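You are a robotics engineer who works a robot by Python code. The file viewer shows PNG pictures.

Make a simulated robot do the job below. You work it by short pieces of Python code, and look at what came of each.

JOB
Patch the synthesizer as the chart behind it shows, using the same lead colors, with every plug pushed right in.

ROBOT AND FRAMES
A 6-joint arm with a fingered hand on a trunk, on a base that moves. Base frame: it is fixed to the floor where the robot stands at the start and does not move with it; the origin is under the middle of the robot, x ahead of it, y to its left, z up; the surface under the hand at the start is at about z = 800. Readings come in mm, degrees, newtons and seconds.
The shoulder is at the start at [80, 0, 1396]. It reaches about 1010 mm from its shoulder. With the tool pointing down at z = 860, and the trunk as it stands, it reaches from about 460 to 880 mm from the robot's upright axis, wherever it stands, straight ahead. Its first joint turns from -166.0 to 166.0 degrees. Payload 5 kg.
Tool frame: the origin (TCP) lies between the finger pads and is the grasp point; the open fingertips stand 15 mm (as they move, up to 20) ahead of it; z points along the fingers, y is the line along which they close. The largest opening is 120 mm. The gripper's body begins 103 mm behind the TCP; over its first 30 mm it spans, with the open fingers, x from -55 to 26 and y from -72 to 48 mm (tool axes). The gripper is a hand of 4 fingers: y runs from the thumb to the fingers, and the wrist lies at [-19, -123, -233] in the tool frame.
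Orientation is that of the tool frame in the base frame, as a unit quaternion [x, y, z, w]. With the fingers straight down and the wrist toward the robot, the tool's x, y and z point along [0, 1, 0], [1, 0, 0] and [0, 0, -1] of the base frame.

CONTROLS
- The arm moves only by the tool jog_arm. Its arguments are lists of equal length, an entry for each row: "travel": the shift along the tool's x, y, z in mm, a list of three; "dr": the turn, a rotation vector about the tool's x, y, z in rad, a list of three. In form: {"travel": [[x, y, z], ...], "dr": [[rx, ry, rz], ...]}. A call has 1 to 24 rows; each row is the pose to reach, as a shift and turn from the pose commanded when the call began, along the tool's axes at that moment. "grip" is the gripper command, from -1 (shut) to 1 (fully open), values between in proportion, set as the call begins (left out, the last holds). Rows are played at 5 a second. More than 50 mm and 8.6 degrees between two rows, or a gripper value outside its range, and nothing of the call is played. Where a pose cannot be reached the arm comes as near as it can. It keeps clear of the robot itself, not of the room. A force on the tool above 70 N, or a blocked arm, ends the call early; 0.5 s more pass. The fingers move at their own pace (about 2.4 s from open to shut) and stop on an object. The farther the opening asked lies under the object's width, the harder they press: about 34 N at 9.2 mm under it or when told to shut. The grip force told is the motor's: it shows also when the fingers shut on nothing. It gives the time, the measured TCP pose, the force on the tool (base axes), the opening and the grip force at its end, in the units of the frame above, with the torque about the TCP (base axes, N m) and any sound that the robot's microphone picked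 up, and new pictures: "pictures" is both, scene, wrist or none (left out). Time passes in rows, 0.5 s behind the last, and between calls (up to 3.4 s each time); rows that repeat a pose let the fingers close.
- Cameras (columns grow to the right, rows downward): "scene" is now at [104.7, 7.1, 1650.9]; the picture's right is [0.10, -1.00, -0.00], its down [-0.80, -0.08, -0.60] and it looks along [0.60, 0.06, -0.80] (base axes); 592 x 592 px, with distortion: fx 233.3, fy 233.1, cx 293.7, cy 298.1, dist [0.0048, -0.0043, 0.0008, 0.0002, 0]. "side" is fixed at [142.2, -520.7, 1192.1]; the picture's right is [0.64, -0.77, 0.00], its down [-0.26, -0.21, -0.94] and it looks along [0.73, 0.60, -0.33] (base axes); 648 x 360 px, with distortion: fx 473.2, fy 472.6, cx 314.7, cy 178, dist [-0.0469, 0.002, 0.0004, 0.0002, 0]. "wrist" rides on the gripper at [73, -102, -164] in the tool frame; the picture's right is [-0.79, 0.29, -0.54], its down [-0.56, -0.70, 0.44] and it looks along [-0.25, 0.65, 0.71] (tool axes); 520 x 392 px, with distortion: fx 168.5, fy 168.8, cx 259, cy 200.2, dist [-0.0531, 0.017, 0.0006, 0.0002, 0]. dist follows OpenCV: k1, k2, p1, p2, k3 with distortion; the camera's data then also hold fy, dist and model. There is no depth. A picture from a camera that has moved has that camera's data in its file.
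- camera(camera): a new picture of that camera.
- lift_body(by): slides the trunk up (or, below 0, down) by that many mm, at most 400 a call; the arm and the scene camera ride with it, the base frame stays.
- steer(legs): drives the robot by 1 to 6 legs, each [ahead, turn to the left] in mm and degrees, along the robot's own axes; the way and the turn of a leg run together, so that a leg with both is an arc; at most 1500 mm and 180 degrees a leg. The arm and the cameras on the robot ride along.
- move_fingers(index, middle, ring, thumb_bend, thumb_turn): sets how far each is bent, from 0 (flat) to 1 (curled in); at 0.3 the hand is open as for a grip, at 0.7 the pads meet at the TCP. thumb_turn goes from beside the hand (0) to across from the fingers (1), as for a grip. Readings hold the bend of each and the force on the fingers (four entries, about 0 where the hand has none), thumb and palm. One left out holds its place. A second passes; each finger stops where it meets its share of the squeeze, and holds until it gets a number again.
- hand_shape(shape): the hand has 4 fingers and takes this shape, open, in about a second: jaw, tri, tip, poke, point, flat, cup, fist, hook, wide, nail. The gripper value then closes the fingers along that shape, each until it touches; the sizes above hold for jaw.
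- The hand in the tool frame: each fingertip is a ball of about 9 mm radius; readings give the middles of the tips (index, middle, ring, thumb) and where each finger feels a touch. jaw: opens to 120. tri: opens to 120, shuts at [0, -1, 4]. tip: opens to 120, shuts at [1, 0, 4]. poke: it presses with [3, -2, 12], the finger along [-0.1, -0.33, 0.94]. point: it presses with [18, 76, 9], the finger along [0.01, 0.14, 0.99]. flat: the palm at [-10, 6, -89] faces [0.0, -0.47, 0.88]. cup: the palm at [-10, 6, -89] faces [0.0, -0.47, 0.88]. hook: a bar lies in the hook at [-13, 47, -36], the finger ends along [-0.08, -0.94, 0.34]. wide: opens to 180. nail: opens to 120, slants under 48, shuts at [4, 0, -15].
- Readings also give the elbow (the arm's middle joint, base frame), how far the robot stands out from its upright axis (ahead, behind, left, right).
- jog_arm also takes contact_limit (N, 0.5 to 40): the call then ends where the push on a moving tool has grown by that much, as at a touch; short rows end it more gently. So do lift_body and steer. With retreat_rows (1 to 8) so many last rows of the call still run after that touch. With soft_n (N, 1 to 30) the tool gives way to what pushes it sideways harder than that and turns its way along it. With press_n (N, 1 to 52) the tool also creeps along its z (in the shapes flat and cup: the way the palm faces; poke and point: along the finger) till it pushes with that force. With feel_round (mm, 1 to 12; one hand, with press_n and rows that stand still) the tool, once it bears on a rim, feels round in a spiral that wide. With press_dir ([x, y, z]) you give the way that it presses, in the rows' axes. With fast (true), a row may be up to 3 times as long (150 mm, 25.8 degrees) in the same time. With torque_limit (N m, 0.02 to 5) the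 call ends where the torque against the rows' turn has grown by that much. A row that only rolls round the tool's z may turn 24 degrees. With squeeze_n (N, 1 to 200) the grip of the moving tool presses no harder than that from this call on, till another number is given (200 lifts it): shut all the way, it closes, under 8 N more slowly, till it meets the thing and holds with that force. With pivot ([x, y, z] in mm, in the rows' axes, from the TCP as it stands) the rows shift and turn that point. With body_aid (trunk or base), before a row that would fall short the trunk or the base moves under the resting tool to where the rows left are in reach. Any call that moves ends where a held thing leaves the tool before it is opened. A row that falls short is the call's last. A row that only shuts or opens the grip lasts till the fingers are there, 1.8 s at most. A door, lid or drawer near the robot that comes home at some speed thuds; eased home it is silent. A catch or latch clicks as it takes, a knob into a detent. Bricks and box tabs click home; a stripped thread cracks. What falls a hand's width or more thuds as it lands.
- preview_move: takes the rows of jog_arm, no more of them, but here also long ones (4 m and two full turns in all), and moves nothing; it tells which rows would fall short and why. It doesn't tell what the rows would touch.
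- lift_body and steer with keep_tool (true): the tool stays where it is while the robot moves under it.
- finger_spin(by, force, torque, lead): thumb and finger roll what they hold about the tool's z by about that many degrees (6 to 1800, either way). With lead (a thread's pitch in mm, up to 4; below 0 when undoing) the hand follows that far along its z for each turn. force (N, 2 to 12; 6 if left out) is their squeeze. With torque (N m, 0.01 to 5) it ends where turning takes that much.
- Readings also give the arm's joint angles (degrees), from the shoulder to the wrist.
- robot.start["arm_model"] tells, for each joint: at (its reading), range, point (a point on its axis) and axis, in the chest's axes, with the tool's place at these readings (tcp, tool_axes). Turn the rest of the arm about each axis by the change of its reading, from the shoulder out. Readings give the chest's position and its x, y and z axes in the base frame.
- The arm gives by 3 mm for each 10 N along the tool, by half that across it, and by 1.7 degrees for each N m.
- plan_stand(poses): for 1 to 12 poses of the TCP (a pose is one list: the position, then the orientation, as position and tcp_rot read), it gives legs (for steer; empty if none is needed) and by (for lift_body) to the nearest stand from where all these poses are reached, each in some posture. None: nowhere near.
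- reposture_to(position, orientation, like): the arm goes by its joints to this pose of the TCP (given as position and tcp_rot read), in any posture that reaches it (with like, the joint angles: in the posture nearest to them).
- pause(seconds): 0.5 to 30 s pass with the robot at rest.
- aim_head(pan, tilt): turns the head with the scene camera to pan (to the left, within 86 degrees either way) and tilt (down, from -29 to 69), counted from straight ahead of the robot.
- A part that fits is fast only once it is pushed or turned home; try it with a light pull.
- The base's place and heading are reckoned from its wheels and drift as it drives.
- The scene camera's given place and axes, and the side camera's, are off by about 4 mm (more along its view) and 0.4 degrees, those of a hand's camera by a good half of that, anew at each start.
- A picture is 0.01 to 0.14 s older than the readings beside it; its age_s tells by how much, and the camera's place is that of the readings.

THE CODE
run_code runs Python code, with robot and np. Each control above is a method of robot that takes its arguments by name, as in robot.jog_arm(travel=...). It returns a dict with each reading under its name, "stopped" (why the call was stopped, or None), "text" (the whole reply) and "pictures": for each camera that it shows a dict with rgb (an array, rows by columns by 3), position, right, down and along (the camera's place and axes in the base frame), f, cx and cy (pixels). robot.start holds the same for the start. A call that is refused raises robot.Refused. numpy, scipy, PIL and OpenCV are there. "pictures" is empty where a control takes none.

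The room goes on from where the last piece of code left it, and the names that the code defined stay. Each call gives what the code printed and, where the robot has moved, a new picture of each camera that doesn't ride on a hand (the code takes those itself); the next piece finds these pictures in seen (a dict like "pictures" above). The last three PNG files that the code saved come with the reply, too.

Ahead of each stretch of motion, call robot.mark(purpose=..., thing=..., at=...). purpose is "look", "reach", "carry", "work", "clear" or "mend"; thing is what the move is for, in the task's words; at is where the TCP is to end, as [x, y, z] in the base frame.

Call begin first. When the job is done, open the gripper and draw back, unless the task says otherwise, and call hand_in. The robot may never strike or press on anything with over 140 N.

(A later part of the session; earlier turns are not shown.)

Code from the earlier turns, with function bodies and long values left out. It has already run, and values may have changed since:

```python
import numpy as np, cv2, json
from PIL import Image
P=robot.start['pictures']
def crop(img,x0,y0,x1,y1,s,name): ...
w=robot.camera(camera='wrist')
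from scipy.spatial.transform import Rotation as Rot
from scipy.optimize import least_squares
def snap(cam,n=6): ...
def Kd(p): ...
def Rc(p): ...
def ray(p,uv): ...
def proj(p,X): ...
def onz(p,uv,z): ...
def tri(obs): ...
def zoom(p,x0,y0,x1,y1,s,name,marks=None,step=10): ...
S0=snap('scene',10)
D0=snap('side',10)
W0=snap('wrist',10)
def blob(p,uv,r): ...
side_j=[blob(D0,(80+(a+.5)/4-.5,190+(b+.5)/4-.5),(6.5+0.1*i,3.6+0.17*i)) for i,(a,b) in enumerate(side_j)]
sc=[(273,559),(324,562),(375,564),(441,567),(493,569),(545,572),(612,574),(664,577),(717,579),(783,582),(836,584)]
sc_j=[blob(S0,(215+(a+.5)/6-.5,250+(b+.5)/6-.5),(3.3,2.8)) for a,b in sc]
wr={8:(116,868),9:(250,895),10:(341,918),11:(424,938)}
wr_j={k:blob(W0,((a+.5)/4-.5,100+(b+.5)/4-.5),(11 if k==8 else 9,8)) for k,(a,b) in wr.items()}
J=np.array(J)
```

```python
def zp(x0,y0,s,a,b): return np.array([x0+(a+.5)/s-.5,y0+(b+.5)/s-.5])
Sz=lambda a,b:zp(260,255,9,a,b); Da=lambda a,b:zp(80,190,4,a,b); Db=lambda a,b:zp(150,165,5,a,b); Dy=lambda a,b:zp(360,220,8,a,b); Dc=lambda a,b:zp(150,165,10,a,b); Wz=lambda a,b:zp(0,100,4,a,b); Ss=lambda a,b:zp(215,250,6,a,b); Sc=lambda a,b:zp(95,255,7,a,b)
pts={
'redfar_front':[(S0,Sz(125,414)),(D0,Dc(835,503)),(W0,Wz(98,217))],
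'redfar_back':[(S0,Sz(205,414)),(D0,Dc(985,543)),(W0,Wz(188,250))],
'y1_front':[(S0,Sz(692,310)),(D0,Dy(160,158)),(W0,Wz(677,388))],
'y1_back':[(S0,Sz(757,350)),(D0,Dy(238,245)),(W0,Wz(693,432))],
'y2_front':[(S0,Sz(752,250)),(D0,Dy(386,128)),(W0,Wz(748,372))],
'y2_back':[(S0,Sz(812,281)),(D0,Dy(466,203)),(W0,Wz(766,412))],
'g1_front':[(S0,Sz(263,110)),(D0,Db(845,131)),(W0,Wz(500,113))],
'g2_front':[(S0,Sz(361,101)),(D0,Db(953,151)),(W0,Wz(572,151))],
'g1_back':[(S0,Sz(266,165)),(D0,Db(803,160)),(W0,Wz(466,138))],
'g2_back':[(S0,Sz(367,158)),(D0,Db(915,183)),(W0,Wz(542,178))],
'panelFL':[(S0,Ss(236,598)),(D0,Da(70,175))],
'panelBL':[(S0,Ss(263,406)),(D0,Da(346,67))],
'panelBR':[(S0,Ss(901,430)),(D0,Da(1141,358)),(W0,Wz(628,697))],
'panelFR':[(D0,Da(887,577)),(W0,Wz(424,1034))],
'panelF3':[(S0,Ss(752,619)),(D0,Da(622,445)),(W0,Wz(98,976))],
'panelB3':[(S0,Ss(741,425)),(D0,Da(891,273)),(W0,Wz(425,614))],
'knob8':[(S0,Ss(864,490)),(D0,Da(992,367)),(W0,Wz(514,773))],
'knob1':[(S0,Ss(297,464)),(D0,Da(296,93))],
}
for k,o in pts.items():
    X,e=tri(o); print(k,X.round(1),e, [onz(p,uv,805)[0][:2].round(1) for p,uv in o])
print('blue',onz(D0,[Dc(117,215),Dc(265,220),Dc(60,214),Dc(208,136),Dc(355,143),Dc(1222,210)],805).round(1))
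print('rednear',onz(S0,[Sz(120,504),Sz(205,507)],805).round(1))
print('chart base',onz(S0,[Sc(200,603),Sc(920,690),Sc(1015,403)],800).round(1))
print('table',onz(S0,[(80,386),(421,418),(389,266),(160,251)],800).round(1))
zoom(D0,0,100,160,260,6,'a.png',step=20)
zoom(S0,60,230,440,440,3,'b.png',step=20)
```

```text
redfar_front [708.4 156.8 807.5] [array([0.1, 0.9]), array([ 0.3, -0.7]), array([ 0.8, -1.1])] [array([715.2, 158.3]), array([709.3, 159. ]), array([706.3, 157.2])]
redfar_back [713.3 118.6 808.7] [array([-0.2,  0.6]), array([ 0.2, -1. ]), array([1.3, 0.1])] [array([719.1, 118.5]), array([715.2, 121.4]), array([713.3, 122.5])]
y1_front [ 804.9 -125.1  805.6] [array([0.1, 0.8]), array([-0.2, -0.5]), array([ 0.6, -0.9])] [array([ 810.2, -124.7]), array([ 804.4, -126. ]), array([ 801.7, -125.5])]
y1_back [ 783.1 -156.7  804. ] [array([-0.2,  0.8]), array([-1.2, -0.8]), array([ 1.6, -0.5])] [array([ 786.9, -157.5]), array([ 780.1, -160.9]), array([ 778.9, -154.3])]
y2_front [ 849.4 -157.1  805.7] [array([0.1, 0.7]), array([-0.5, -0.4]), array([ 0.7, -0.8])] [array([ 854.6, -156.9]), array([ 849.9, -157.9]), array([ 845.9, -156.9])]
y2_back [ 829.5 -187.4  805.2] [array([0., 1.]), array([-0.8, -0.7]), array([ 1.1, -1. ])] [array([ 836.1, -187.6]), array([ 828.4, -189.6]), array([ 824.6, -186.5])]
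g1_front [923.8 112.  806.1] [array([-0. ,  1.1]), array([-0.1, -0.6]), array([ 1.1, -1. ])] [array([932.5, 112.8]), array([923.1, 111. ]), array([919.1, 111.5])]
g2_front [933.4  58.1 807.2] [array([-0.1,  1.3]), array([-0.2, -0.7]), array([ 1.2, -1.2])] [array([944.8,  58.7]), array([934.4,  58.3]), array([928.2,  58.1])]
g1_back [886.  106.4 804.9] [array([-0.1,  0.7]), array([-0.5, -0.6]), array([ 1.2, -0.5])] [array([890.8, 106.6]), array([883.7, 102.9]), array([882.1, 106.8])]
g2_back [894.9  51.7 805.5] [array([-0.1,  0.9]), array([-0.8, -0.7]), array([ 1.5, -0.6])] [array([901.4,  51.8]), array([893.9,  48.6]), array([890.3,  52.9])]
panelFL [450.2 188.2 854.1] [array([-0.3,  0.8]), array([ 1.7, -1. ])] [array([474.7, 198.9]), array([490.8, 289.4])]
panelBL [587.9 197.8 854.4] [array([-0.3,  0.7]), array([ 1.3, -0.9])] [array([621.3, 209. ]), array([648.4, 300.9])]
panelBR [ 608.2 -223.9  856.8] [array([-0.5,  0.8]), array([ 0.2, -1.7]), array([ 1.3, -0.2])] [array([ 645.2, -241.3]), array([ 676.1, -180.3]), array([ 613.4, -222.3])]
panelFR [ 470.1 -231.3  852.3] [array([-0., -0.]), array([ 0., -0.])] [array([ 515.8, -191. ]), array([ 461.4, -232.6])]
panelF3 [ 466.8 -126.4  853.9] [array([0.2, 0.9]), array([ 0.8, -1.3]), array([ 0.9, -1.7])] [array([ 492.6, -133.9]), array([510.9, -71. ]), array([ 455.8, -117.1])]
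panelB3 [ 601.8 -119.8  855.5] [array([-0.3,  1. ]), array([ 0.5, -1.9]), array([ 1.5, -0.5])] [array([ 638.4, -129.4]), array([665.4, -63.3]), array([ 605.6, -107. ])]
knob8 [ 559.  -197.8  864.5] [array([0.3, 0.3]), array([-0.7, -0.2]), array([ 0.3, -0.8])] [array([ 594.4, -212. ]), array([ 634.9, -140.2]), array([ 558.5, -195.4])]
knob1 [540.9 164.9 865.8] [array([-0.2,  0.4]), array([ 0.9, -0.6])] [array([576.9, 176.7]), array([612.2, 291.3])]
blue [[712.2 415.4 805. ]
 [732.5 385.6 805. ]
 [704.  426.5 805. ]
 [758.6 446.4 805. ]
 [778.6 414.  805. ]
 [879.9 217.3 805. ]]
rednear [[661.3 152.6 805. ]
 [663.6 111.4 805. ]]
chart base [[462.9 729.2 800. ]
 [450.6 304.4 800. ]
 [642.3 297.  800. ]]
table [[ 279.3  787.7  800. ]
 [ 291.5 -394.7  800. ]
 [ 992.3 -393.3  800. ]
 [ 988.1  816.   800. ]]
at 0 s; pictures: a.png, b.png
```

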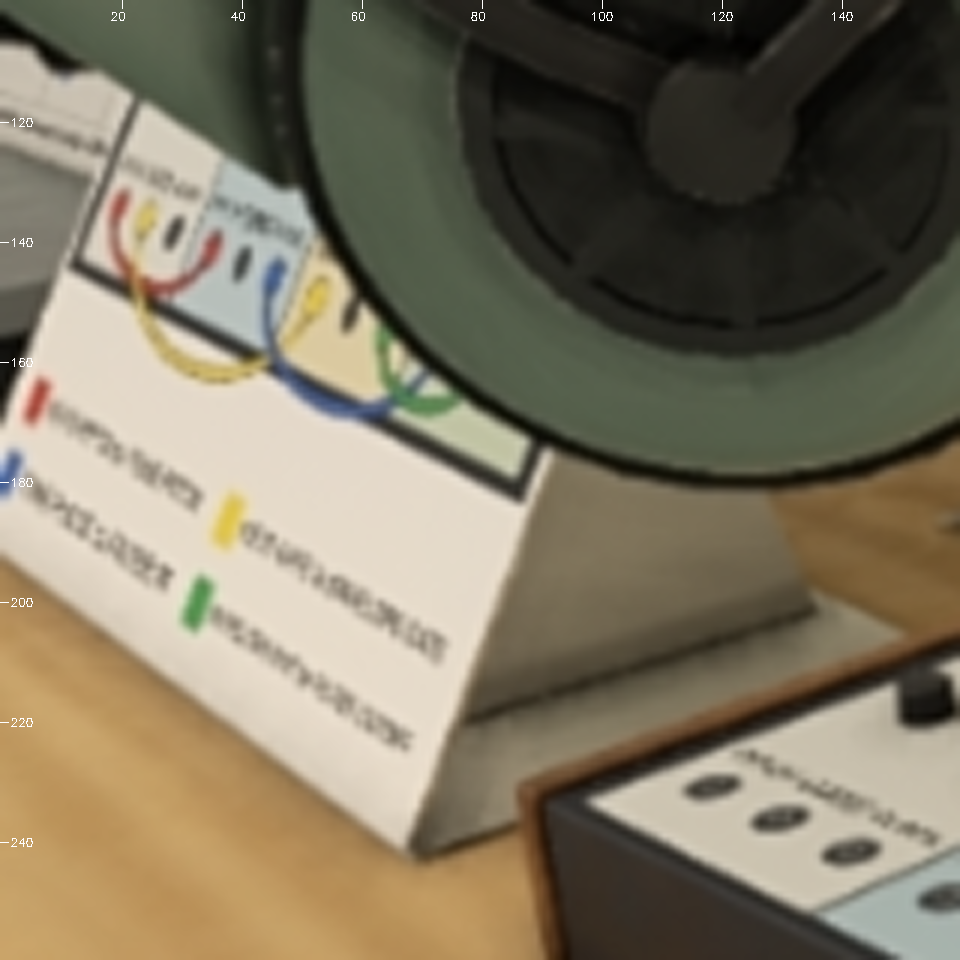

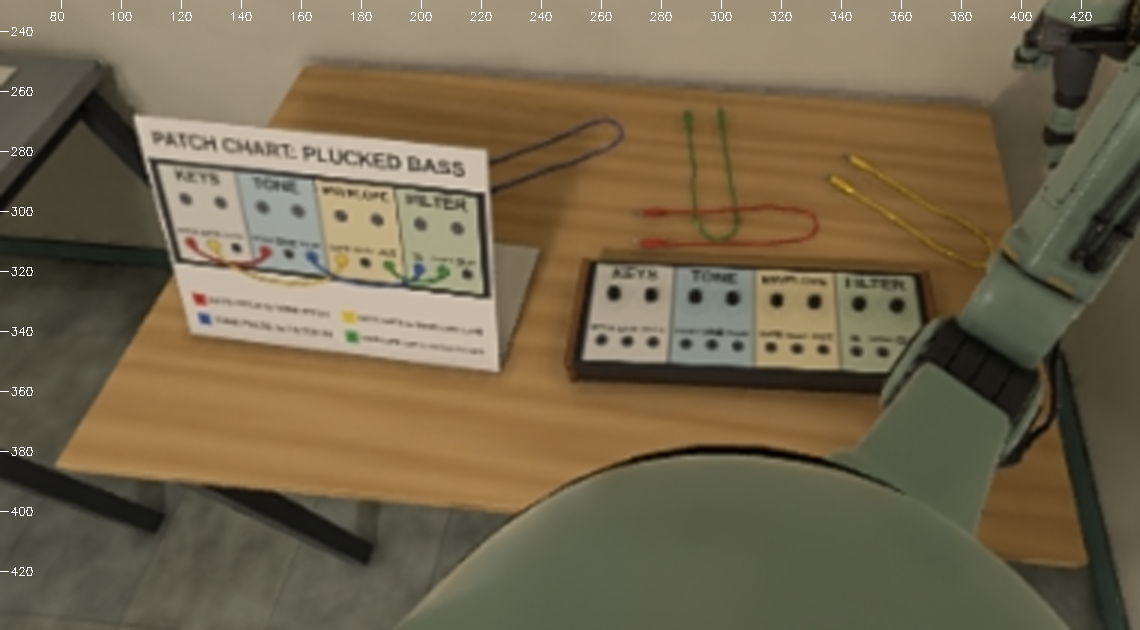

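```python
AM=robot.start['arm_model']
idx=[0,1,3,4,5,6]
q0=np.array(AM['at'])[idx]; AX=np.array(AM['axis'])[idx]; AX/=np.linalg.norm(AX,axis=1)[:,None]; PT=np.array(AM['point'])[idx]; RG=np.array(AM['range'])[idx]
T0p=np.array(AM['tcp']); T0R=np.array(AM['tool_axes']).T
def rod(a,t):
    K=np.array([[0,-a[2],a[1]],[a[2],0,-a[0]],[-a[1],a[0],0]]); return np.eye(3)+np.sin(t)*K+(1-np.cos(t))*K@K
def fk(q,chest=np.array([0.1,0.6,1396.])):
    R=np.eye(3);t=np.zeros(3);pts=[]
    for i in range(6):
        pts.append(R@PT[i]+t+chest)
        Ri=rod(AX[i],np.radians(q[i]-q0[i])); t=t+R@(PT[i]-Ri@PT[i]); R=R@Ri
    return R@T0p+t+chest,R@T0R,np.array(pts)
def ik(p,R,qi,chest=np.array([0.1,0.6,1396.])):
    def f(q):
        a,b,_=fk(q,chest); return np.r_[a-p,200*Rot.from_matrix(b@R.T).as_rotvec()]
    s=least_squares(f,np.clip(qi,RG[:,0]+.01,RG[:,1]-.01),bounds=(RG[:,0],RG[:,1]),max_nfev=60)
    return s.x,np.linalg.norm(s.fun)
def unit(v): v=np.array(v,float); return v/np.linalg.norm(v)
def Rpick(az,tilt,s):
    # az: heading of the pin (deg); tilt of the fingers from vertical toward the pin
    d=np.array([np.cos(np.radians(az)),np.sin(np.radians(az)),0]); t=np.radians(tilt); up=np.array([0,0,1.])
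    z=d*np.sin(t)-up*np.cos(t); x=s*(d*np.cos(t)+up*np.sin(t)); return np.c_[x,np.cross(z,x),z]
def Rins(az,tilt,s):
    # az: heading of the fingers; tilt from vertical
    d=np.array([np.cos(np.radians(az)),np.sin(np.radians(az)),0]); t=np.radians(tilt); up=np.array([0,0,1.])
    z=d*np.sin(t)-up*np.cos(t); x=-s*(d*np.cos(t)+up*np.sin(t)); return np.c_[x,np.cross(z,x),z]
def best(p,R,dz=0,dx=0):
    ch=np.array([0.1+dx,0.6,1396.+dz]); out=[]
    for qi in ([0,30,70,0,-60,0],[0,30,70,90,-60,-90],[0,30,70,-90,-60,90]):
        q,e=ik(np.array(p,float),R,np.array(qi,float),ch)
        out.append((e,q))
        if e<.5: break
    e,q=min(out,key=lambda a:a[0]); return q.round(0),round(e,1),fk(q,ch)[2][2].round(0)
for nm,p,az in [('rednear',(657,138,809),93),('redfar',(710,143,809),97),('y1',(797,-137,809),55),('y2',(841,-169,809),56),('g1',(910,110,809),9),('g2',(919,56,809),9),('b1',(720,403,809),124),('b2',(766,434,809),122)]:
    for s in (1,-1):
        for dz in (0,-100,-200):
            print(nm,s,dz,*best(p,Rpick(az,45,s),dz))
print()
for j in (0,5,10):
    for s in (1,-1):
        for az in (-135,-90,-45,0,45,90,135,180):
            print(j+1,s,az,*best(J[j]+[0,0,20],Rins(az,45,s)))
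```

```text
rednear 1 0 [  6.  13.  76.  50. -59.  -9.] 0.0 [ 207.  -12. 1007.]
rednear 1 -100 [  6.  13.  92.  44. -70.   5.] 0.0 [207. -12. 908.]
rednear 1 -200 [  6.  17. 104.  41. -82.  16.] 0.0 [234. -15. 818.]
rednear -1 0 [   1.   55.   12.   34. -102.  160.] 40.1 [ 434.   -3. 1192.]
rednear -1 -100 [   1.   61.   12.   36. -113.  164.] 12.9 [ 455.   -4. 1134.]
rednear -1 -200 [   0.   72.    2.   37. -115.  165.] 23.0 [ 4.790e+02 -1.000e+00  1.109e+03]
redfar 1 0 [  5.  24.  59.  53. -58. -16.] 0.0 [ 278.  -18. 1039.]
redfar 1 -100 [  5.  22.  78.  47. -69.  -1.] 0.0 [270. -17. 935.]
redfar 1 -200 [  5.  25.  91.  44. -80.  10.] 0.0 [289. -19. 845.]
redfar -1 0 [ -1.  57.  12.  32. -98. 158.] 73.3 [ 441.    4. 1205.]
redfar -1 -100 [  -0.   63.   12.   34. -109.  162.] 48.1 [ 461.    2. 1147.]
redfar -1 -200 [  -0.   73.    5.   35. -115.  164.] 30.3 [ 481.    2. 1115.]
y1 1 0 [ 23.  29.  52.  44. -37.   3.] 0.0 [ 291.  -87. 1057.]
y1 1 -100 [ 23.  26.  72.  32. -52.  19.] 0.0 [278. -82. 948.]
y1 1 -200 [ 23.  29.  85.  28. -65.  28.] 0.0 [292. -87. 858.]
y1 -1 0 [ 24.  57.  12.  42. -84. 172.] 91.8 [ 411. -144. 1205.]
y1 -1 -100 [ 25.  65.   8.  44. -93. 172.] 66.9 [ 430. -159. 1159.]
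y1 -1 -200 [  24.   66.   21.   47. -106. -172.] 50.4 [ 434. -159. 1068.]
y2 1 0 [ 24.  49.  12.  70. -28. -29.] 0.5 [ 384. -134. 1159.]
y2 1 -100 [ 24.  36.  55.  38. -47.  11.] 0.0 [ 328. -110.  990.]
y2 1 -200 [ 24.  37.  70.  31. -61.  22.] 0.0 [ 333. -112.  895.]
y2 -1 0 [ 24.  58.  12.  41. -79. 171.] 123.5 [ 414. -147. 1213.]
y2 -1 -100 [ 25.  65.   9.  43. -88. 172.] 98.8 [ 430. -162. 1162.]
y2 -1 -200 [ 26.  74.   5.  44. -95. 172.] 83.2 [ 442. -173. 1121.]
g1 1 0 [-16.  51.  12. 114.  41. -26.] 37.1 [ 408.   94. 1170.]
g1 1 -100 [-18.  52.  25. -57. -54. 140.] 0.0 [ 408.  106. 1075.]
g1 1 -200 [-18.  47.  52. -47. -68. 121.] 0.0 [389. 100. 947.]
g1 -1 0 [   1.   53.   12. -115.   42.   25.] 47.3 [ 429.   -5. 1184.]
g1 -1 -100 [   2.   60.   12. -120.   52.   33.] 11.0 [ 453.  -15. 1129.]
g1 -1 -200 [   3.   56.   38.   50.  -67. -126.] 0.0 [ 439.  -18. 1001.]
g2 1 0 [-11.  51.  12. 114.  38. -28.] 34.3 [ 413.   68. 1169.]
g2 1 -100 [-13.  49.  31. -54. -52. 134.] 0.0 [ 404.   76. 1059.]
g2 1 -200 [-13.  46.  54. -45. -65. 116.] 0.0 [391.  73. 940.]
g2 -1 0 [   5.   54.   12. -116.   44.   23.] 55.4 [ 429.  -29. 1186.]
g2 -1 -100 [   6.   61.   12. -120.   54.   31.] 19.9 [ 452.  -41. 1130.]
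g2 -1 -200 [   7.   61.   27.   53.  -67. -134.] 0.0 [ 453.  -47. 1036.]
b1 1 0 [-18.  51.  12.  66. -45. -40.] 29.5 [ 404.  103. 1169.]
b1 1 -100 [-16.  51.  27.  57. -59. -25.] 0.0 [ 407.   96. 1069.]
b1 1 -200 [-16.  47.  52.  49. -72.  -6.] 0.0 [390.  91. 945.]
b1 -1 0 [-23.  60.  12.  28. -87. 156.] 142.3 [ 422.  145. 1224.]
b1 -1 -100 [-22.  66.  12.  30. -98. 159.] 119.7 [ 439.  148. 1167.]
b1 -1 -200 [ -22.   73.   12.   32. -107.  162.] 103.9 [ 451.  150. 1113.]
b2 1 0 [-20.  52.  12.  64. -37. -36.] 57.9 [ 404.  120. 1177.]
b2 1 -100 [-19.  59.  12.  60. -47. -29.] 23.3 [ 429.  119. 1119.]
b2 1 -200 [-18.  62.  22.  54. -60. -17.] 0.0 [ 439.  116. 1038.]
b2 -1 0 [-24.  60.  12.  30. -81. 159.] 171.2 [ 422.  150. 1228.]
b2 -1 -100 [-23.  67.  12.  32. -91. 162.] 148.6 [ 439.  152. 1171.]
b2 -1 -200 [-22.  73.  12.  34. -99. 165.] 133.2 [ 451.  153. 1116.]

1 1 -135 [ -42.   21.   77.  -54. -115.   47.] 54.5 [ 214.  120. 1029.]
1 1 -90 [ -49.    7.   99.  -57. -101.   19.] 0.0 [135.  65. 996.]
1 1 -45 [-43. -14. 120. -37. -64. -15.] 0.0 [ 38. -39. 991.]
1 1 0 [-11. -18. 124.  34. -61. -99.] 0.0 [ -5. -15. 996.]
1 1 45 [   4.    1.  107.   58. -104. -138.] 0.0 [122.  -2. 989.]
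1 1 90 [  -2.   11.   90.   54. -115. -167.] 74.4 [ 193.    4. 1003.]
1 1 135 [ -14.   58.    2.   11. -115.  132.] 50.3 [ 435.   92. 1215.]
1 1 180 [ -28.   59.    2.  -17. -115.  101.] 36.2 [ 407.  173. 1221.]
1 -1 -135 [ -19.   59.    2.   19. -114. -101.] 2.3 [ 429.  120. 1221.]
1 -1 -90 [ -34.   58.    2.   -9. -115. -129.] 20.5 [ 384.  203. 1212.]
1 -1 -45 [-48.  11.  84. 129. 115.  -4.] 75.5 [ 160.   88. 1005.]
1 -1 0 [ -53.   -2.  105.  -57. -105.  144.] 0.0 [ 95.  21. 988.]
1 -1 45 [-35. -22. 122. -37. -57. 104.] 0.0 [ -14.  -66. 1004.]
1 -1 90 [  2. -15. 117.  41. -63.   8.] 0.0 [ 14.   3. 992.]
1 -1 135 [  6.   8.  92.  57. -99. -24.] 0.0 [178.  -9. 999.]
1 -1 180 [  -4.   32.   53.   49. -115.  -57.] 30.3 [ 328.   20. 1072.]
6 1 -135 [ -25.   12.   91.  -58. -115.   32.] 5.9 [ 194.   53. 1007.]
6 1 -90 [-28.  -7. 115. -52. -85.   6.] 0.0 [ 68.  -6. 987.]
6 1 -45 [ -6. -23. 127.  -4. -49. -54.] 0.0 [ -44.  -11. 1007.]
6 1 0 [  26.  -13.  120.   52.  -86. -125.] 0.0 [ 32.  24. 991.]
6 1 45 [  26.    4.  101.   58. -115. -152.] 26.0 [141. -29. 993.]
6 1 90 [  18.    8.   91.   43. -115.  172.] 131.0 [173. -29. 999.]
6 1 135 [   2.   58.    2.   -4. -115.  115.] 59.5 [ 444.  -12. 1210.]
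6 1 180 [ -12.   57.    2.  -30. -115.   88.] 52.7 [ 434.   75. 1205.]
6 -1 -135 [  -4.   57.    2.    5. -115. -114.] 24.7 [ 443.   24. 1210.]
6 -1 -90 [ -18.   54.    2.  -21. -115. -140.] 51.6 [ 415.  109. 1189.]
6 -1 -45 [ -30.    2.   98.  -56. -115.  159.] 28.3 [128.  28. 991.]
6 -1 0 [-28. -17. 118. -53. -85. 131.] 0.0 [  9. -38. 995.]
6 -1 45 [ 11. -26. 124.  11. -44.  45.] 0.0 [ -62.   29. 1014.]
6 -1 90 [ 32.  -6. 109.  53. -85. -12.] 0.0 [ 76.   4. 987.]
6 -1 135 [  25.   16.   81.   56. -114.  -38.] 0.0 [ 217.  -65. 1017.]
6 -1 180 [  11.   56.    2.   30. -112.  -89.] 28.0 [ 433.  -71. 1203.]
11 1 -135 [ -2.   8.  97. -57. -99.  18.] 0.0 [177.   4. 999.]
11 1 -90 [  5. -11. 119. -35. -63. -18.] 0.0 [ 37.   5. 989.]
11 1 -45 [  36.  -15.  121.   34.  -62. -100.] 0.0 [ 27.  38. 992.]
11 1 0 [  49.    4.  103.   58. -104. -138.] 0.0 [122. -47. 992.]
11 1 45 [  44.   14.   85.   53. -115. -168.] 72.7 [ 180.  -95. 1011.]
11 1 90 [  31.   59.    2.   11. -115.  132.] 37.9 [ 396. -191. 1223.]
11 1 135 [  18.   60.    2.  -18. -115.  100.] 23.1 [ 434. -116. 1228.]
11 1 180 [   5.   25.   71.  -53. -115.   48.] 44.5 [ 284.  -17. 1042.]
11 -1 -135 [  12.   59.    2.  -10. -115. -131.] 9.6 [ 440.  -79. 1219.]
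11 -1 -90 [  -0.   14.   81.  -52. -115.  172.] 67.9 [ 217.    2. 1011.]
11 -1 -45 [  -5.   -0.  103.  -57. -103.  142.] 0.0 [117.   4. 989.]
11 -1 0 [ 13. -19. 120. -34. -55. 101.] 0.0 [-16.  23. 999.]
11 -1 45 [ 47. -12. 114.  41. -64.   8.] 0.0 [ 50.  33. 990.]
11 -1 90 [ 51.  12.  88.  56. -99. -25.] 0.0 [ 156.  -91. 1005.]
11 -1 135 [  41.   39.   42.   46. -115.  -62.] 18.9 [ 296. -185. 1102.]
11 -1 180 [  27.   59.    5. -162.  115.   79.] 7.7 [ 408. -166. 1217.]
at 0 s; pictures: none, as the robot has not moved
```

```python
last=robot.start
def cur():
    return np.array(last['position'],float),Rot.from_quat(last['tcp_rot']).as_matrix()
def rows_from(poses,base=None):
    p0,R0=base if base is not None else cur()
    return [ (R0.T@(np.array(p)-p0)).tolist() for p,R in poses],[Rot.from_matrix(R0.T@R).as_rotvec().tolist() for p,R in poses]
def prev(poses):
    t,d=rows_from(poses)
    try: return robot.preview_move(travel=t,dr=d)['text']
    except robot.Refused as e: return 'REF '+str(e)
for j in (0,5,10):
    for s,az in [(1,-120),(1,-90),(1,-45),(1,0),(1,30),(-1,0),(-1,90),(-1,120)]:
        p=J[j]+[0,0,20]; R=Rins(az,45,s)
        print(j+1,s,az,best(p,R)[:2],prev([(p+[50,0,80],R),(p,R)]))
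print(onz(S0,[(410,330),(443,465)],0))
```

```text
1 1 -120 (array([ -45.,   18.,   83.,  -57., -115.,   37.]), np.float64(18.3)) would fall short: row 1, 2 (row 1: joint 5 at its end (1 is at the shoulder); short by 82.0 mm and 9.0 degrees; the last pose is in reach with the trunk moved by 50.0 mm; with body_aid the robot looks for a place from which the rows are in reach)
fingertips at the last pose, as now bent (base frame): [[537.0, 139.0, 865.0], [530.0, 124.0, 879.0], [524.0, 114.0, 899.0], [417.0, 204.0, 872.0]]
1 1 -90 (array([ -49.,    7.,   99.,  -57., -101.,   19.]), np.float64(0.0)) every row is in reach
fingertips at the last pose, as now bent (base frame): [[545.0, 173.0, 865.0], [546.0, 157.0, 879.0], [546.0, 145.0, 899.0], [408.0, 169.0, 872.0]]
1 1 -45 (array([-43., -14., 120., -37., -64., -15.]), np.float64(0.0)) every row is in reach
fingertips at the last pose, as now bent (base frame): [[523.0, 220.0, 865.0], [535.0, 210.0, 879.0], [544.0, 201.0, 898.0], [429.0, 121.0, 872.0]]
1 1 0 (array([-11., -18., 124.,  34., -61., -99.]), np.float64(0.0)) would fall short: row 2 (row 2: the arm would meet the robot's body; short by 13.0 mm and 0.0 degrees; the last pose is in reach with the trunk moved by -50.0 mm; with body_aid the robot looks for a place from which the rows are in reach)
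fingertips at the last pose, as now bent (base frame): [[474.0, 238.0, 865.0], [491.0, 239.0, 879.0], [503.0, 239.0, 898.0], [479.0, 101.0, 872.0]]
1 1 30 (array([   2.,   -6.,  114.,   54.,  -91., -128.]), np.float64(0.0)) every row is in reach
fingertips at the last pose, as now bent (base frame): [[441.0, 228.0, 865.0], [454.0, 237.0, 879.0], [465.0, 243.0, 898.0], [513.0, 111.0, 872.0]]
1 -1 0 (array([ -53.,   -2.,  105.,  -57., -105.,  144.]), np.float64(0.0)) every row is in reach
fingertips at the last pose, as now bent (base frame): [[486.0, 102.0, 876.0], [471.0, 101.0, 860.0], [452.0, 101.0, 848.0], [479.0, 239.0, 872.0]]
1 -1 90 (array([  2., -15., 117.,  41., -63.,   8.]), np.float64(0.0)) every row is in reach
fingertips at the last pose, as now bent (base frame): [[545.0, 179.0, 876.0], [546.0, 164.0, 860.0], [546.0, 145.0, 848.0], [408.0, 172.0, 872.0]]
1 -1 120 (array([  7.,   1., 102.,  54., -89., -15.]), np.float64(0.0)) every row is in reach
fingertips at the last pose, as now bent (base frame): [[532.0, 212.0, 876.0], [540.0, 199.0, 860.0], [550.0, 183.0, 848.0], [417.0, 137.0, 872.0]]
6 1 -120 (array([ -27.,    7.,   99.,  -58., -107.,   23.]), np.float64(0.0)) every row is in reach
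fingertips at the last pose, as now bent (base frame): [[547.0, -30.0, 864.0], [539.0, -45.0, 879.0], [533.0, -55.0, 898.0], [426.0, 35.0, 871.0]]
6 1 -90 (array([-28.,  -7., 115., -52., -85.,   6.]), np.float64(0.0)) every row is in reach
fingertips at the last pose, as now bent (base frame): [[554.0, 4.0, 864.0], [555.0, -12.0, 879.0], [555.0, -24.0, 898.0], [417.0, 0.0, 871.0]]
6 1 -45 (array([ -6., -23., 127.,  -4., -49., -54.]), np.float64(0.0)) would fall short: row 2 (row 2: the arm would meet the robot's body; short by 59.0 mm and 0.0 degrees; no clear posture reaches the last pose from here; it does with the base -100.0 mm ahead and 0.0 to the left; it does with the tool turned by [-8.0, 7.0, -11.0] degrees about the base axes; with body_aid the robot looks for a place from which the rows are in reach)
fingertips at the last pose, as now bent (base frame): [[532.0, 51.0, 864.0], [545.0, 41.0, 879.0], [553.0, 32.0, 898.0], [439.0, -48.0, 871.0]]
6 1 0 (array([  26.,  -13.,  120.,   52.,  -86., -125.]), np.float64(0.0)) every row is in reach
fingertips at the last pose, as now bent (base frame): [[483.0, 69.0, 864.0], [500.0, 70.0, 879.0], [512.0, 70.0, 898.0], [488.0, -68.0, 871.0]]
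6 1 30 (array([  28.,    1.,  106.,   59., -112., -143.]), np.float64(0.0)) every row is in reach
fingertips at the last pose, as now bent (base frame): [[450.0, 59.0, 864.0], [463.0, 68.0, 879.0], [474.0, 74.0, 898.0], [522.0, -58.0, 871.0]]
6 -1 0 (array([-28., -17., 118., -53., -85., 131.]), np.float64(0.0)) would fall short: row 2 (row 2: the arm would meet the robot's body; short by 9.0 mm and 0.0 degrees; the last pose is in reach with the trunk moved by -50.0 mm; with body_aid the robot looks for a place from which the rows are in reach)
fingertips at the last pose, as now bent (base frame): [[495.0, -67.0, 875.0], [480.0, -68.0, 859.0], [461.0, -68.0, 847.0], [488.0, 70.0, 871.0]]
6 -1 90 (array([ 32.,  -6., 109.,  53., -85., -12.]), np.float64(0.0)) every row is in reach
fingertips at the last pose, as now bent (base frame): [[554.0, 10.0, 875.0], [555.0, -5.0, 859.0], [555.0, -24.0, 847.0], [417.0, 3.0, 871.0]]
6 -1 120 (array([  29.,    9.,   91.,   57., -106.,  -29.]), np.float64(0.0)) every row is in reach
fingertips at the last pose, as now bent (base frame): [[541.0, 43.0, 875.0], [549.0, 30.0, 859.0], [559.0, 14.0, 847.0], [426.0, -32.0, 871.0]]
11 1 -120 (array([ -2.,   1., 106., -53., -88.,   9.]), np.float64(0.0)) every row is in reach
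fingertips at the last pose, as now bent (base frame): [[555.0, -209.0, 865.0], [547.0, -223.0, 879.0], [541.0, -234.0, 899.0], [434.0, -144.0, 872.0]]
11 1 -90 (array([  5., -11., 119., -35., -63., -18.]), np.float64(0.0)) every row is in reach
fingertips at the last pose, as now bent (base frame): [[562.0, -174.0, 865.0], [563.0, -191.0, 879.0], [563.0, -203.0, 899.0], [425.0, -179.0, 872.0]]
11 1 -45 (array([  36.,  -15.,  121.,   34.,  -62., -100.]), np.float64(0.0)) every row is in reach
fingertips at the last pose, as now bent (base frame): [[541.0, -127.0, 865.0], [553.0, -138.0, 879.0], [561.0, -146.0, 898.0], [447.0, -227.0, 872.0]]
11 1 0 (array([  49.,    4.,  103.,   58., -104., -138.]), np.float64(0.0)) every row is in reach
fingertips at the last pose, as now bent (base frame): [[492.0, -109.0, 865.0], [508.0, -108.0, 879.0], [520.0, -108.0, 898.0], [496.0, -246.0, 872.0]]
11 1 30 (array([  46.,   12.,   90.,   57., -115., -157.]), np.float64(36.3)) would fall short: row 1, 2 (row 1: joint 5 at its end (1 is at the shoulder); short by 52.0 mm and 28.0 degrees; the last pose is in reach with the trunk moved by 100.0 mm; with body_aid the robot looks for a place from which the rows are in reach)
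fingertips at the last pose, as now bent (base frame): [[458.0, -120.0, 865.0], [472.0, -111.0, 879.0], [482.0, -105.0, 898.0], [530.0, -236.0, 872.0]]
11 -1 0 (array([ 13., -19., 120., -34., -55., 101.]), np.float64(0.0)) would fall short: row 2 (row 2: the arm would meet the robot's body; short by 34.0 mm and 0.0 degrees; the last pose is in reach with the trunk moved by -100.0 mm; with body_aid the robot looks for a place from which the rows are in reach)
fingertips at the last pose, as now bent (base frame): [[503.0, -245.0, 876.0], [488.0, -246.0, 860.0], [469.0, -246.0, 848.0], [496.0, -108.0, 872.0]]
11 -1 90 (array([ 51.,  12.,  88.,  56., -99., -25.]), np.float64(0.0)) every row is in reach
fingertips at the last pose, as now bent (base frame): [[562.0, -169.0, 876.0], [563.0, -184.0, 860.0], [563.0, -203.0, 848.0], [425.0, -176.0, 872.0]]
11 -1 120 (array([  45.,   27.,   65.,   53., -114.,  -46.]), np.float64(0.0)) would fall short: row 1 (row 1: joint 5 at its end (1 is at the shoulder); short by 29.0 mm and 7.0 degrees; another posture of the arm reaches the last pose; with body_aid the robot looks for a place from which the rows are in reach)
fingertips at the last pose, as now bent (base frame): [[549.0, -136.0, 876.0], [557.0, -148.0, 860.0], [567.0, -165.0, 848.0], [434.0, -211.0, 872.0]]
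[[1112.34184433 -831.3383274     0.        ]
 [ 228.83073161 -842.68178312    0.        ]]
at 0 s; pictures: scene, side
```

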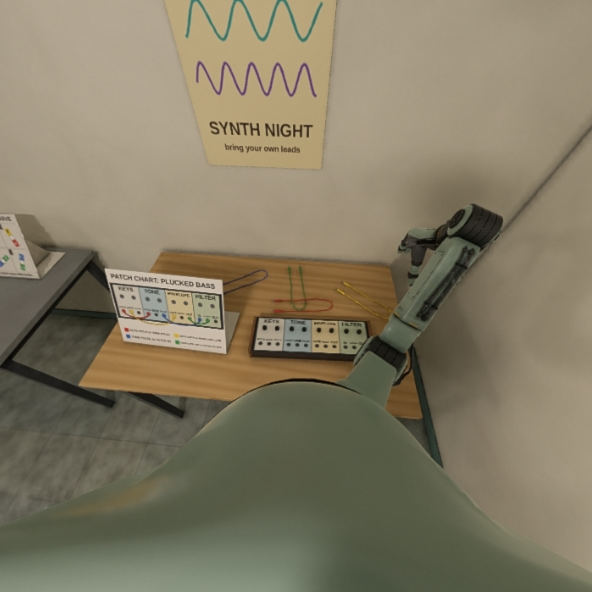

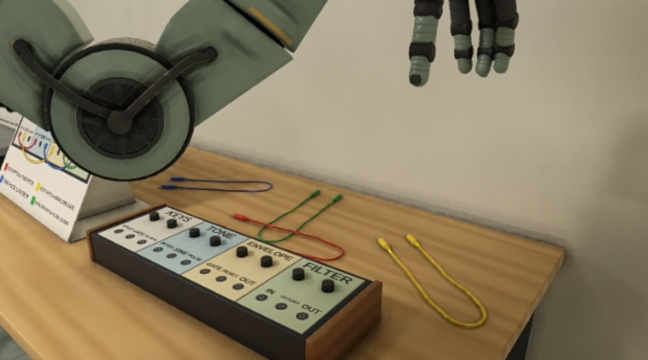

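```python
robot.mark(purpose='reach',thing='red lead plug',at=[710,143,811])
last=robot.hand_shape(shape='tip')
print(last['text'])
W=snap('wrist',4); D=snap('side',4)
zoom(W,200,100,520,392,3,'a.png',step=20)
zoom(D,380,0,560,120,6,'b.png',step=20)
```

```text
clock: 0.9
position: [652.5, -291.8, 1132.6]
tcp_rot: [0.707, 0.707, 0.0, 0.0]
force: [0.8, -0.2, 0.2]
wrist_torque: [-0.02, 0.03, 0.04]
opening: 115.8
gripper_force: 0.1
shape: tip
bend: [0.32, 0.9, 0.94, 0.3, 0.97]
finger forces: [0.0, 0.0, 0.0, 0.1, 0.1, 0.1]
fingertips: [[-0.1, 64.0, 5.6], [-12.0, -3.5, -50.2], [-32.1, -8.9, -63.8], [-0.6, -69.9, 2.3]]
joint angles: [34.7, 42.7, 0.0, 98.8, 21.1, -108.5, -22.0]
elbow: [332.2, -172.0, 1124.0]
trunk travel left (down, up): [-675.0, 165.0]
robot x, y, heading: [2.1, 0.3, 0.1]
stands out: [728.0, 296.0, 338.0, 362.0]
chest position: [-0.0, 0.6, 1395.3]
chest axes: [[1.0, 0.0, 0.0], [0.0, 1.0, 0.0001], [0.0, -0.0001, 1.0]]
head pan, tilt: [5.6, 53.1]
at 1 s; pictures: scene, side, a.png, b.png
```

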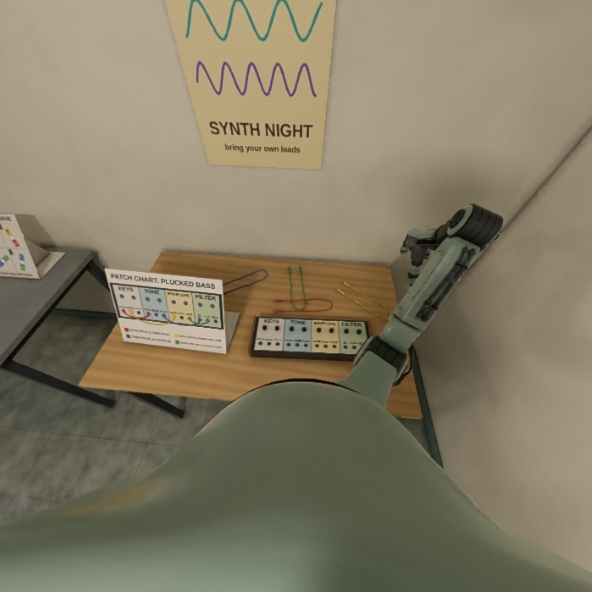

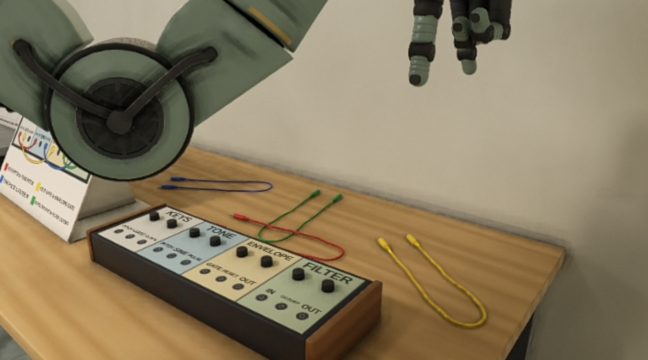

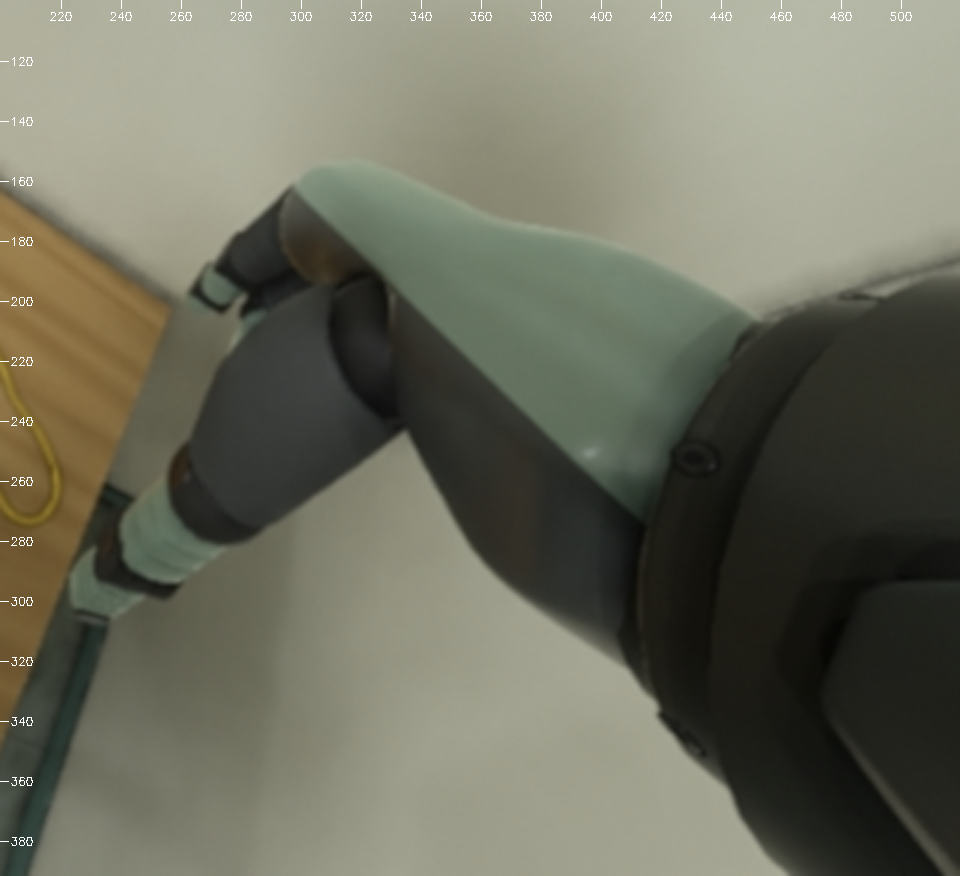

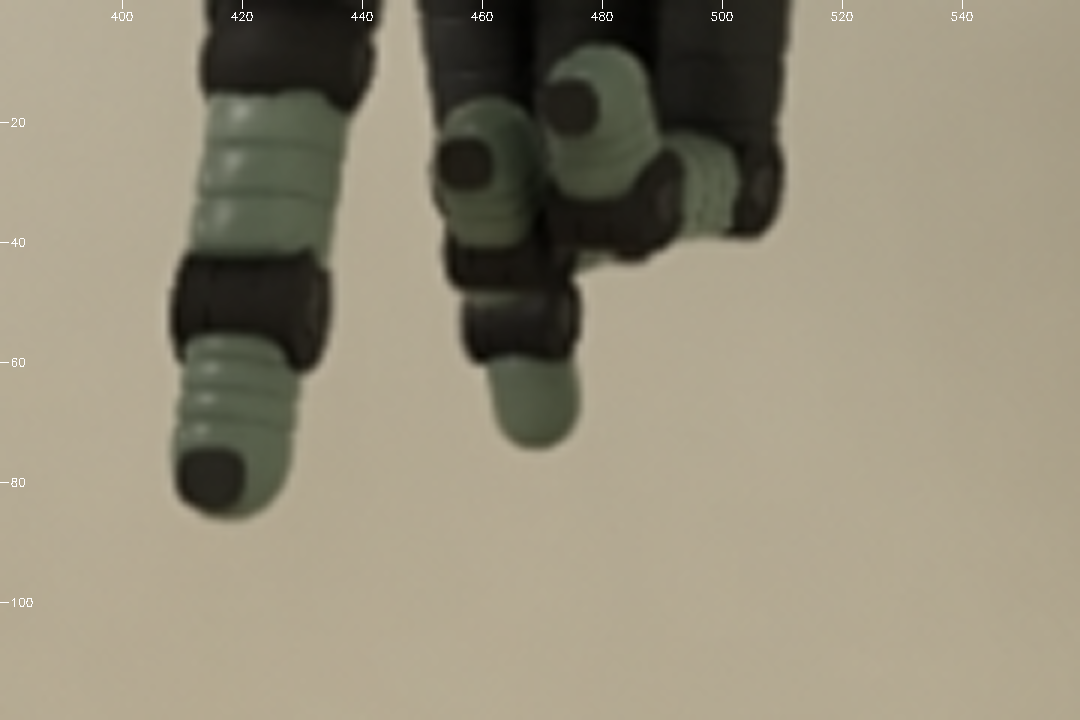

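```python
from scipy.spatial.transform import Slerp, RotationSpline
from scipy.interpolate import CubicSpline, PchipInterpolator
LOG=[]
def qnow():
    return np.array(last['joint angles'])[idx]
def chest(): return np.array(last['chest position'],float)+[0,0,.7]
def path(wps,start=None,vmax=42,wmax=7.5,ease=True):
    P=[start if start is not None else cur()]+list(wps)
    ps=np.array([np.array(p,float) for p,R in P]); Rs=Rot.from_matrix(np.array([R for p,R in P]))
    seg=[max(np.linalg.norm(ps[i+1]-ps[i])/vmax,np.degrees((Rs[i].inv()*Rs[i+1]).magnitude())/wmax,1e-3) for i in range(len(P)-1)]
    s=np.r_[0,np.cumsum(seg)]
    fp=PchipInterpolator(s,ps); fr=Slerp(s,Rs)
    u=np.linspace(0,s[-1],400); pp=fp(u); rr=fr(u)
    ds=np.maximum(np.linalg.norm(np.diff(pp,axis=0),axis=1)/vmax,np.degrees((rr[:-1].inv()*rr[1:]).magnitude())/wmax)+1e-9
    L=np.r_[0,np.cumsum(ds)]
    n=int(np.ceil(L[-1]))+(1 if ease else 0); n=max(n,1)
    w=np.ones(n)
    if ease and n>=3: w[0]=w[-1]=.5
    t=np.cumsum(w)/w.sum()*L[-1]
    uu=np.clip(np.interp(t,L,u),0,s[-1])
    return [(fp(a),fr(a).as_matrix()) for a in uu]
def check(poses,dz=0,verbose=True,qi=None):
    q=qnow() if qi is None else qi; ch=chest()+[0,0,dz]; out=[]
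    for p,R in poses:
        q,e=ik(p,R,q,ch); pts=fk(q,ch)[2]
        cam=p+R@np.array([73,-102,-164.])
        out.append((q,e))
        if verbose: print(p.round(0),q.round(0),'err',round(e,1),'elb',pts[2].round(0),'wr',pts[4].round(0),'cam',cam.round(0))
    return out
def brief(r):
    print({k:r[k] for k in ('stopped','clock','position','force','wrist_torque','opening','gripper_force','finger forces','fingertips','joint angles','chest position') if k in r})
CMD=None
def go(poses,show=True,base=None,**kw):
    global last,CMD
    poses=list(poses)
    b=base if base is not None else (CMD if CMD is not None else cur())
    while poses:
        ch,poses=poses[:24],poses[24:]
        t,d=rows_from(ch,b)
        last=robot.jog_arm(travel=t,dr=d,**kw); LOG.append(last)
        if last['stopped'] or 'press_n' in kw or 'soft_n' in kw or 'short' in last['text']:
            CMD=None
            if last['stopped'] or 'short' in last['text']:
                print(last['text']); return last
        else: CMD=ch[-1]
        b=ch[-1]
    if show: brief(last)
    return last
TILT=40
g=np.array([657,136,811.]); Rg=Rpick(93,TILT,1)
pp=path([(g+[0,-10,75],Rg)])
pp=path([(np.array([660,-40,1010.]),Slerp([0,1],Rot.from_matrix([cur()[1],Rg]))(0.65).as_matrix()),(g+[0,-8,70],Rg)])
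check(pp); print(prev(pp))
```

```text
[ 653. -273. 1126.] [  34.   42.  100.   22. -109.  -20.] err 0.0 elb [ 329. -165. 1117.] wr [ 531. -300. 1358.] cam [ 551. -205. 1292.]
[ 655. -234. 1110.] [  32.   39.  102.   24. -108.  -16.] err 0.0 elb [ 323. -149. 1103.] wr [ 533. -277. 1341.] cam [ 553. -179. 1281.]
[ 657. -197. 1094.] [  29.   36.  103.   26. -107.  -12.] err 0.0 elb [ 316. -132. 1090.] wr [ 535. -256. 1321.] cam [ 555. -153. 1268.]
[ 658. -160. 1076.] [  27.   33.  104.   27. -106.   -9.] err 0.0 elb [ 307. -115. 1076.] wr [ 537. -234. 1299.] cam [ 556. -128. 1253.]
[ 659. -123. 1058.] [  25.   30.  105.   29. -103.   -5.] err 0.0 elb [ 295.  -99. 1063.] wr [ 539. -213. 1275.] cam [ 557. -104. 1236.]
[ 660.  -87. 1038.] [  23.   27.  105.   31. -100.   -3.] err 0.0 elb [ 283.  -84. 1051.] wr [ 540. -192. 1249.] cam [ 558.  -80. 1218.]
[ 660.  -52. 1017.] [ 20.  24. 104.  33. -97.  -0.] err 0.0 elb [ 269.  -70. 1041.] wr [ 542. -171. 1221.] cam [ 559.  -57. 1197.]
[660. -17. 995.] [ 18.  21. 103.  34. -93.   1.] err 0.0 elb [ 255.  -55. 1031.] wr [ 542. -147. 1193.] cam [ 559.  -33. 1175.]
[660.  17. 972.] [ 15.  19. 102.  34. -88.   2.] err 0.0 elb [ 242.  -42. 1023.] wr [ 543. -123. 1163.] cam [ 559.   -8. 1151.]
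[659.  50. 947.] [ 12.  16. 100.  36. -83.   3.] err 0.0 elb [ 228.  -31. 1016.] wr [ 543. -100. 1132.] cam [ 559.   16. 1125.]
[659.  82. 922.] [  9.  14.  97.  37. -77.   3.] err 0.0 elb [ 217.  -22. 1012.] wr [ 543.  -77. 1099.] cam [ 559.   40. 1097.]
[658. 113. 895.] [  7.  13.  93.  39. -71.   3.] err 0.0 elb [ 208.  -14. 1008.] wr [ 543.  -54. 1065.] cam [ 558.   62. 1068.]
[657. 128. 881.] [  5.  12.  91.  40. -68.   2.] err 0.0 elb [ 205.  -11. 1007.] wr [ 543.  -43. 1047.] cam [ 558.   73. 1054.]
every row is in reach
fingertips at the last pose, as now bent (base frame): [[720.0, 135.0, 876.0], [655.0, 86.0, 910.0], [652.0, 62.0, 907.0], [587.0, 126.0, 878.0]]
at 1 s; pictures: scene, side
```

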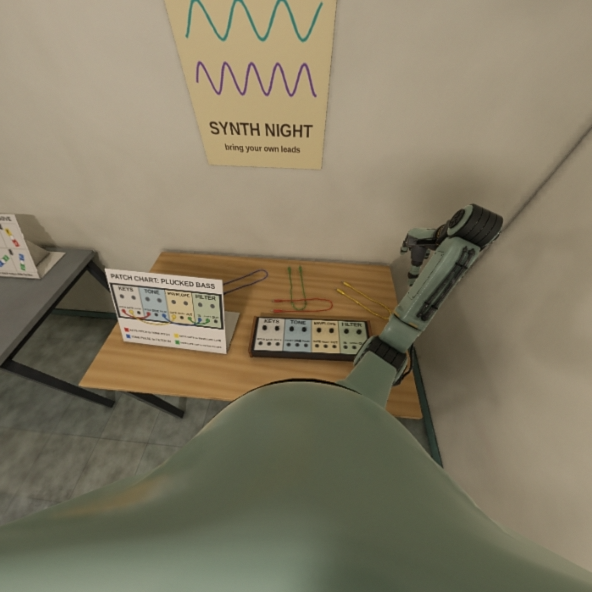

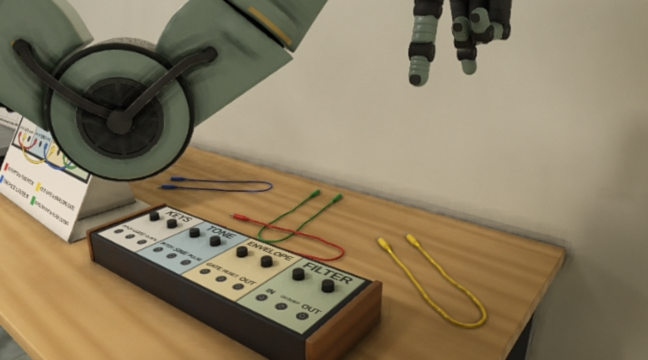

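```python
VIEWS={}
def look(name,cams=('wrist','side','scene'),n=4):
    V={c:snap(c,n) for c in cams}; V['r']=last; VIEWS[name]=V; return V
VIEWS['v0']={'wrist':W0,'side':D0,'scene':S0,'r':robot.start}
VIEWS['v0b']={'wrist':W,'side':D,'r':last}
robot.mark(purpose='reach',thing='red lead plug',at=[657,136,811])
go(pp[:7],grip=-0.5)
V1=look('v1')
go(pp[7:])
V2=look('v2')
zoom(V1['wrist'],0,0,520,392,2,'a.png',step=40,marks=proj(V1['wrist'],J))
zoom(V2['wrist'],0,0,520,392,2,'b.png',step=40,marks=proj(V2['wrist'],J))
```

```text
{'stopped': None, 'clock': 3.0, 'position': [660.6, -51.5, 1015.0], 'force': [-0.1, 0.5, -0.2], 'wrist_torque': [0.04, -0.01, 0.03], 'opening': 29.8, 'gripper_force': 0.0, 'finger forces': [0.1, 0.0, 0.1, 0.1, 0.0, 0.0], 'fingertips': [[2.5, 17.8, 4.1], [-12.2, -3.7, -55.4], [-33.2, -7.5, -65.7], [1.3, -23.3, 2.7]], 'joint angles': [20.1, 24.3, 0.0, 103.9, 32.6, -96.6, -0.3], 'chest position': [0.1, 0.1, 1395.3]}
{'stopped': None, 'clock': 4.7, 'position': [656.1, 127.5, 879.9], 'force': [0.1, -0.7, 0.0], 'wrist_torque': [-0.01, 0.05, 0.05], 'opening': 29.4, 'gripper_force': 0.1, 'finger forces': [0.1, 0.1, 0.0, 0.0, 0.0, 0.0], 'fingertips': [[1.1, 22.2, 3.9], [-11.4, -3.9, -54.8], [-33.2, -7.5, -65.7], [-0.4, -24.4, 4.3]], 'joint angles': [5.3, 12.7, 0.0, 90.4, 39.9, -68.8, 2.3], 'chest position': [-0.0, 0.8, 1395.3]}
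at 5 s; pictures: scene, side, a.png, b.png
```

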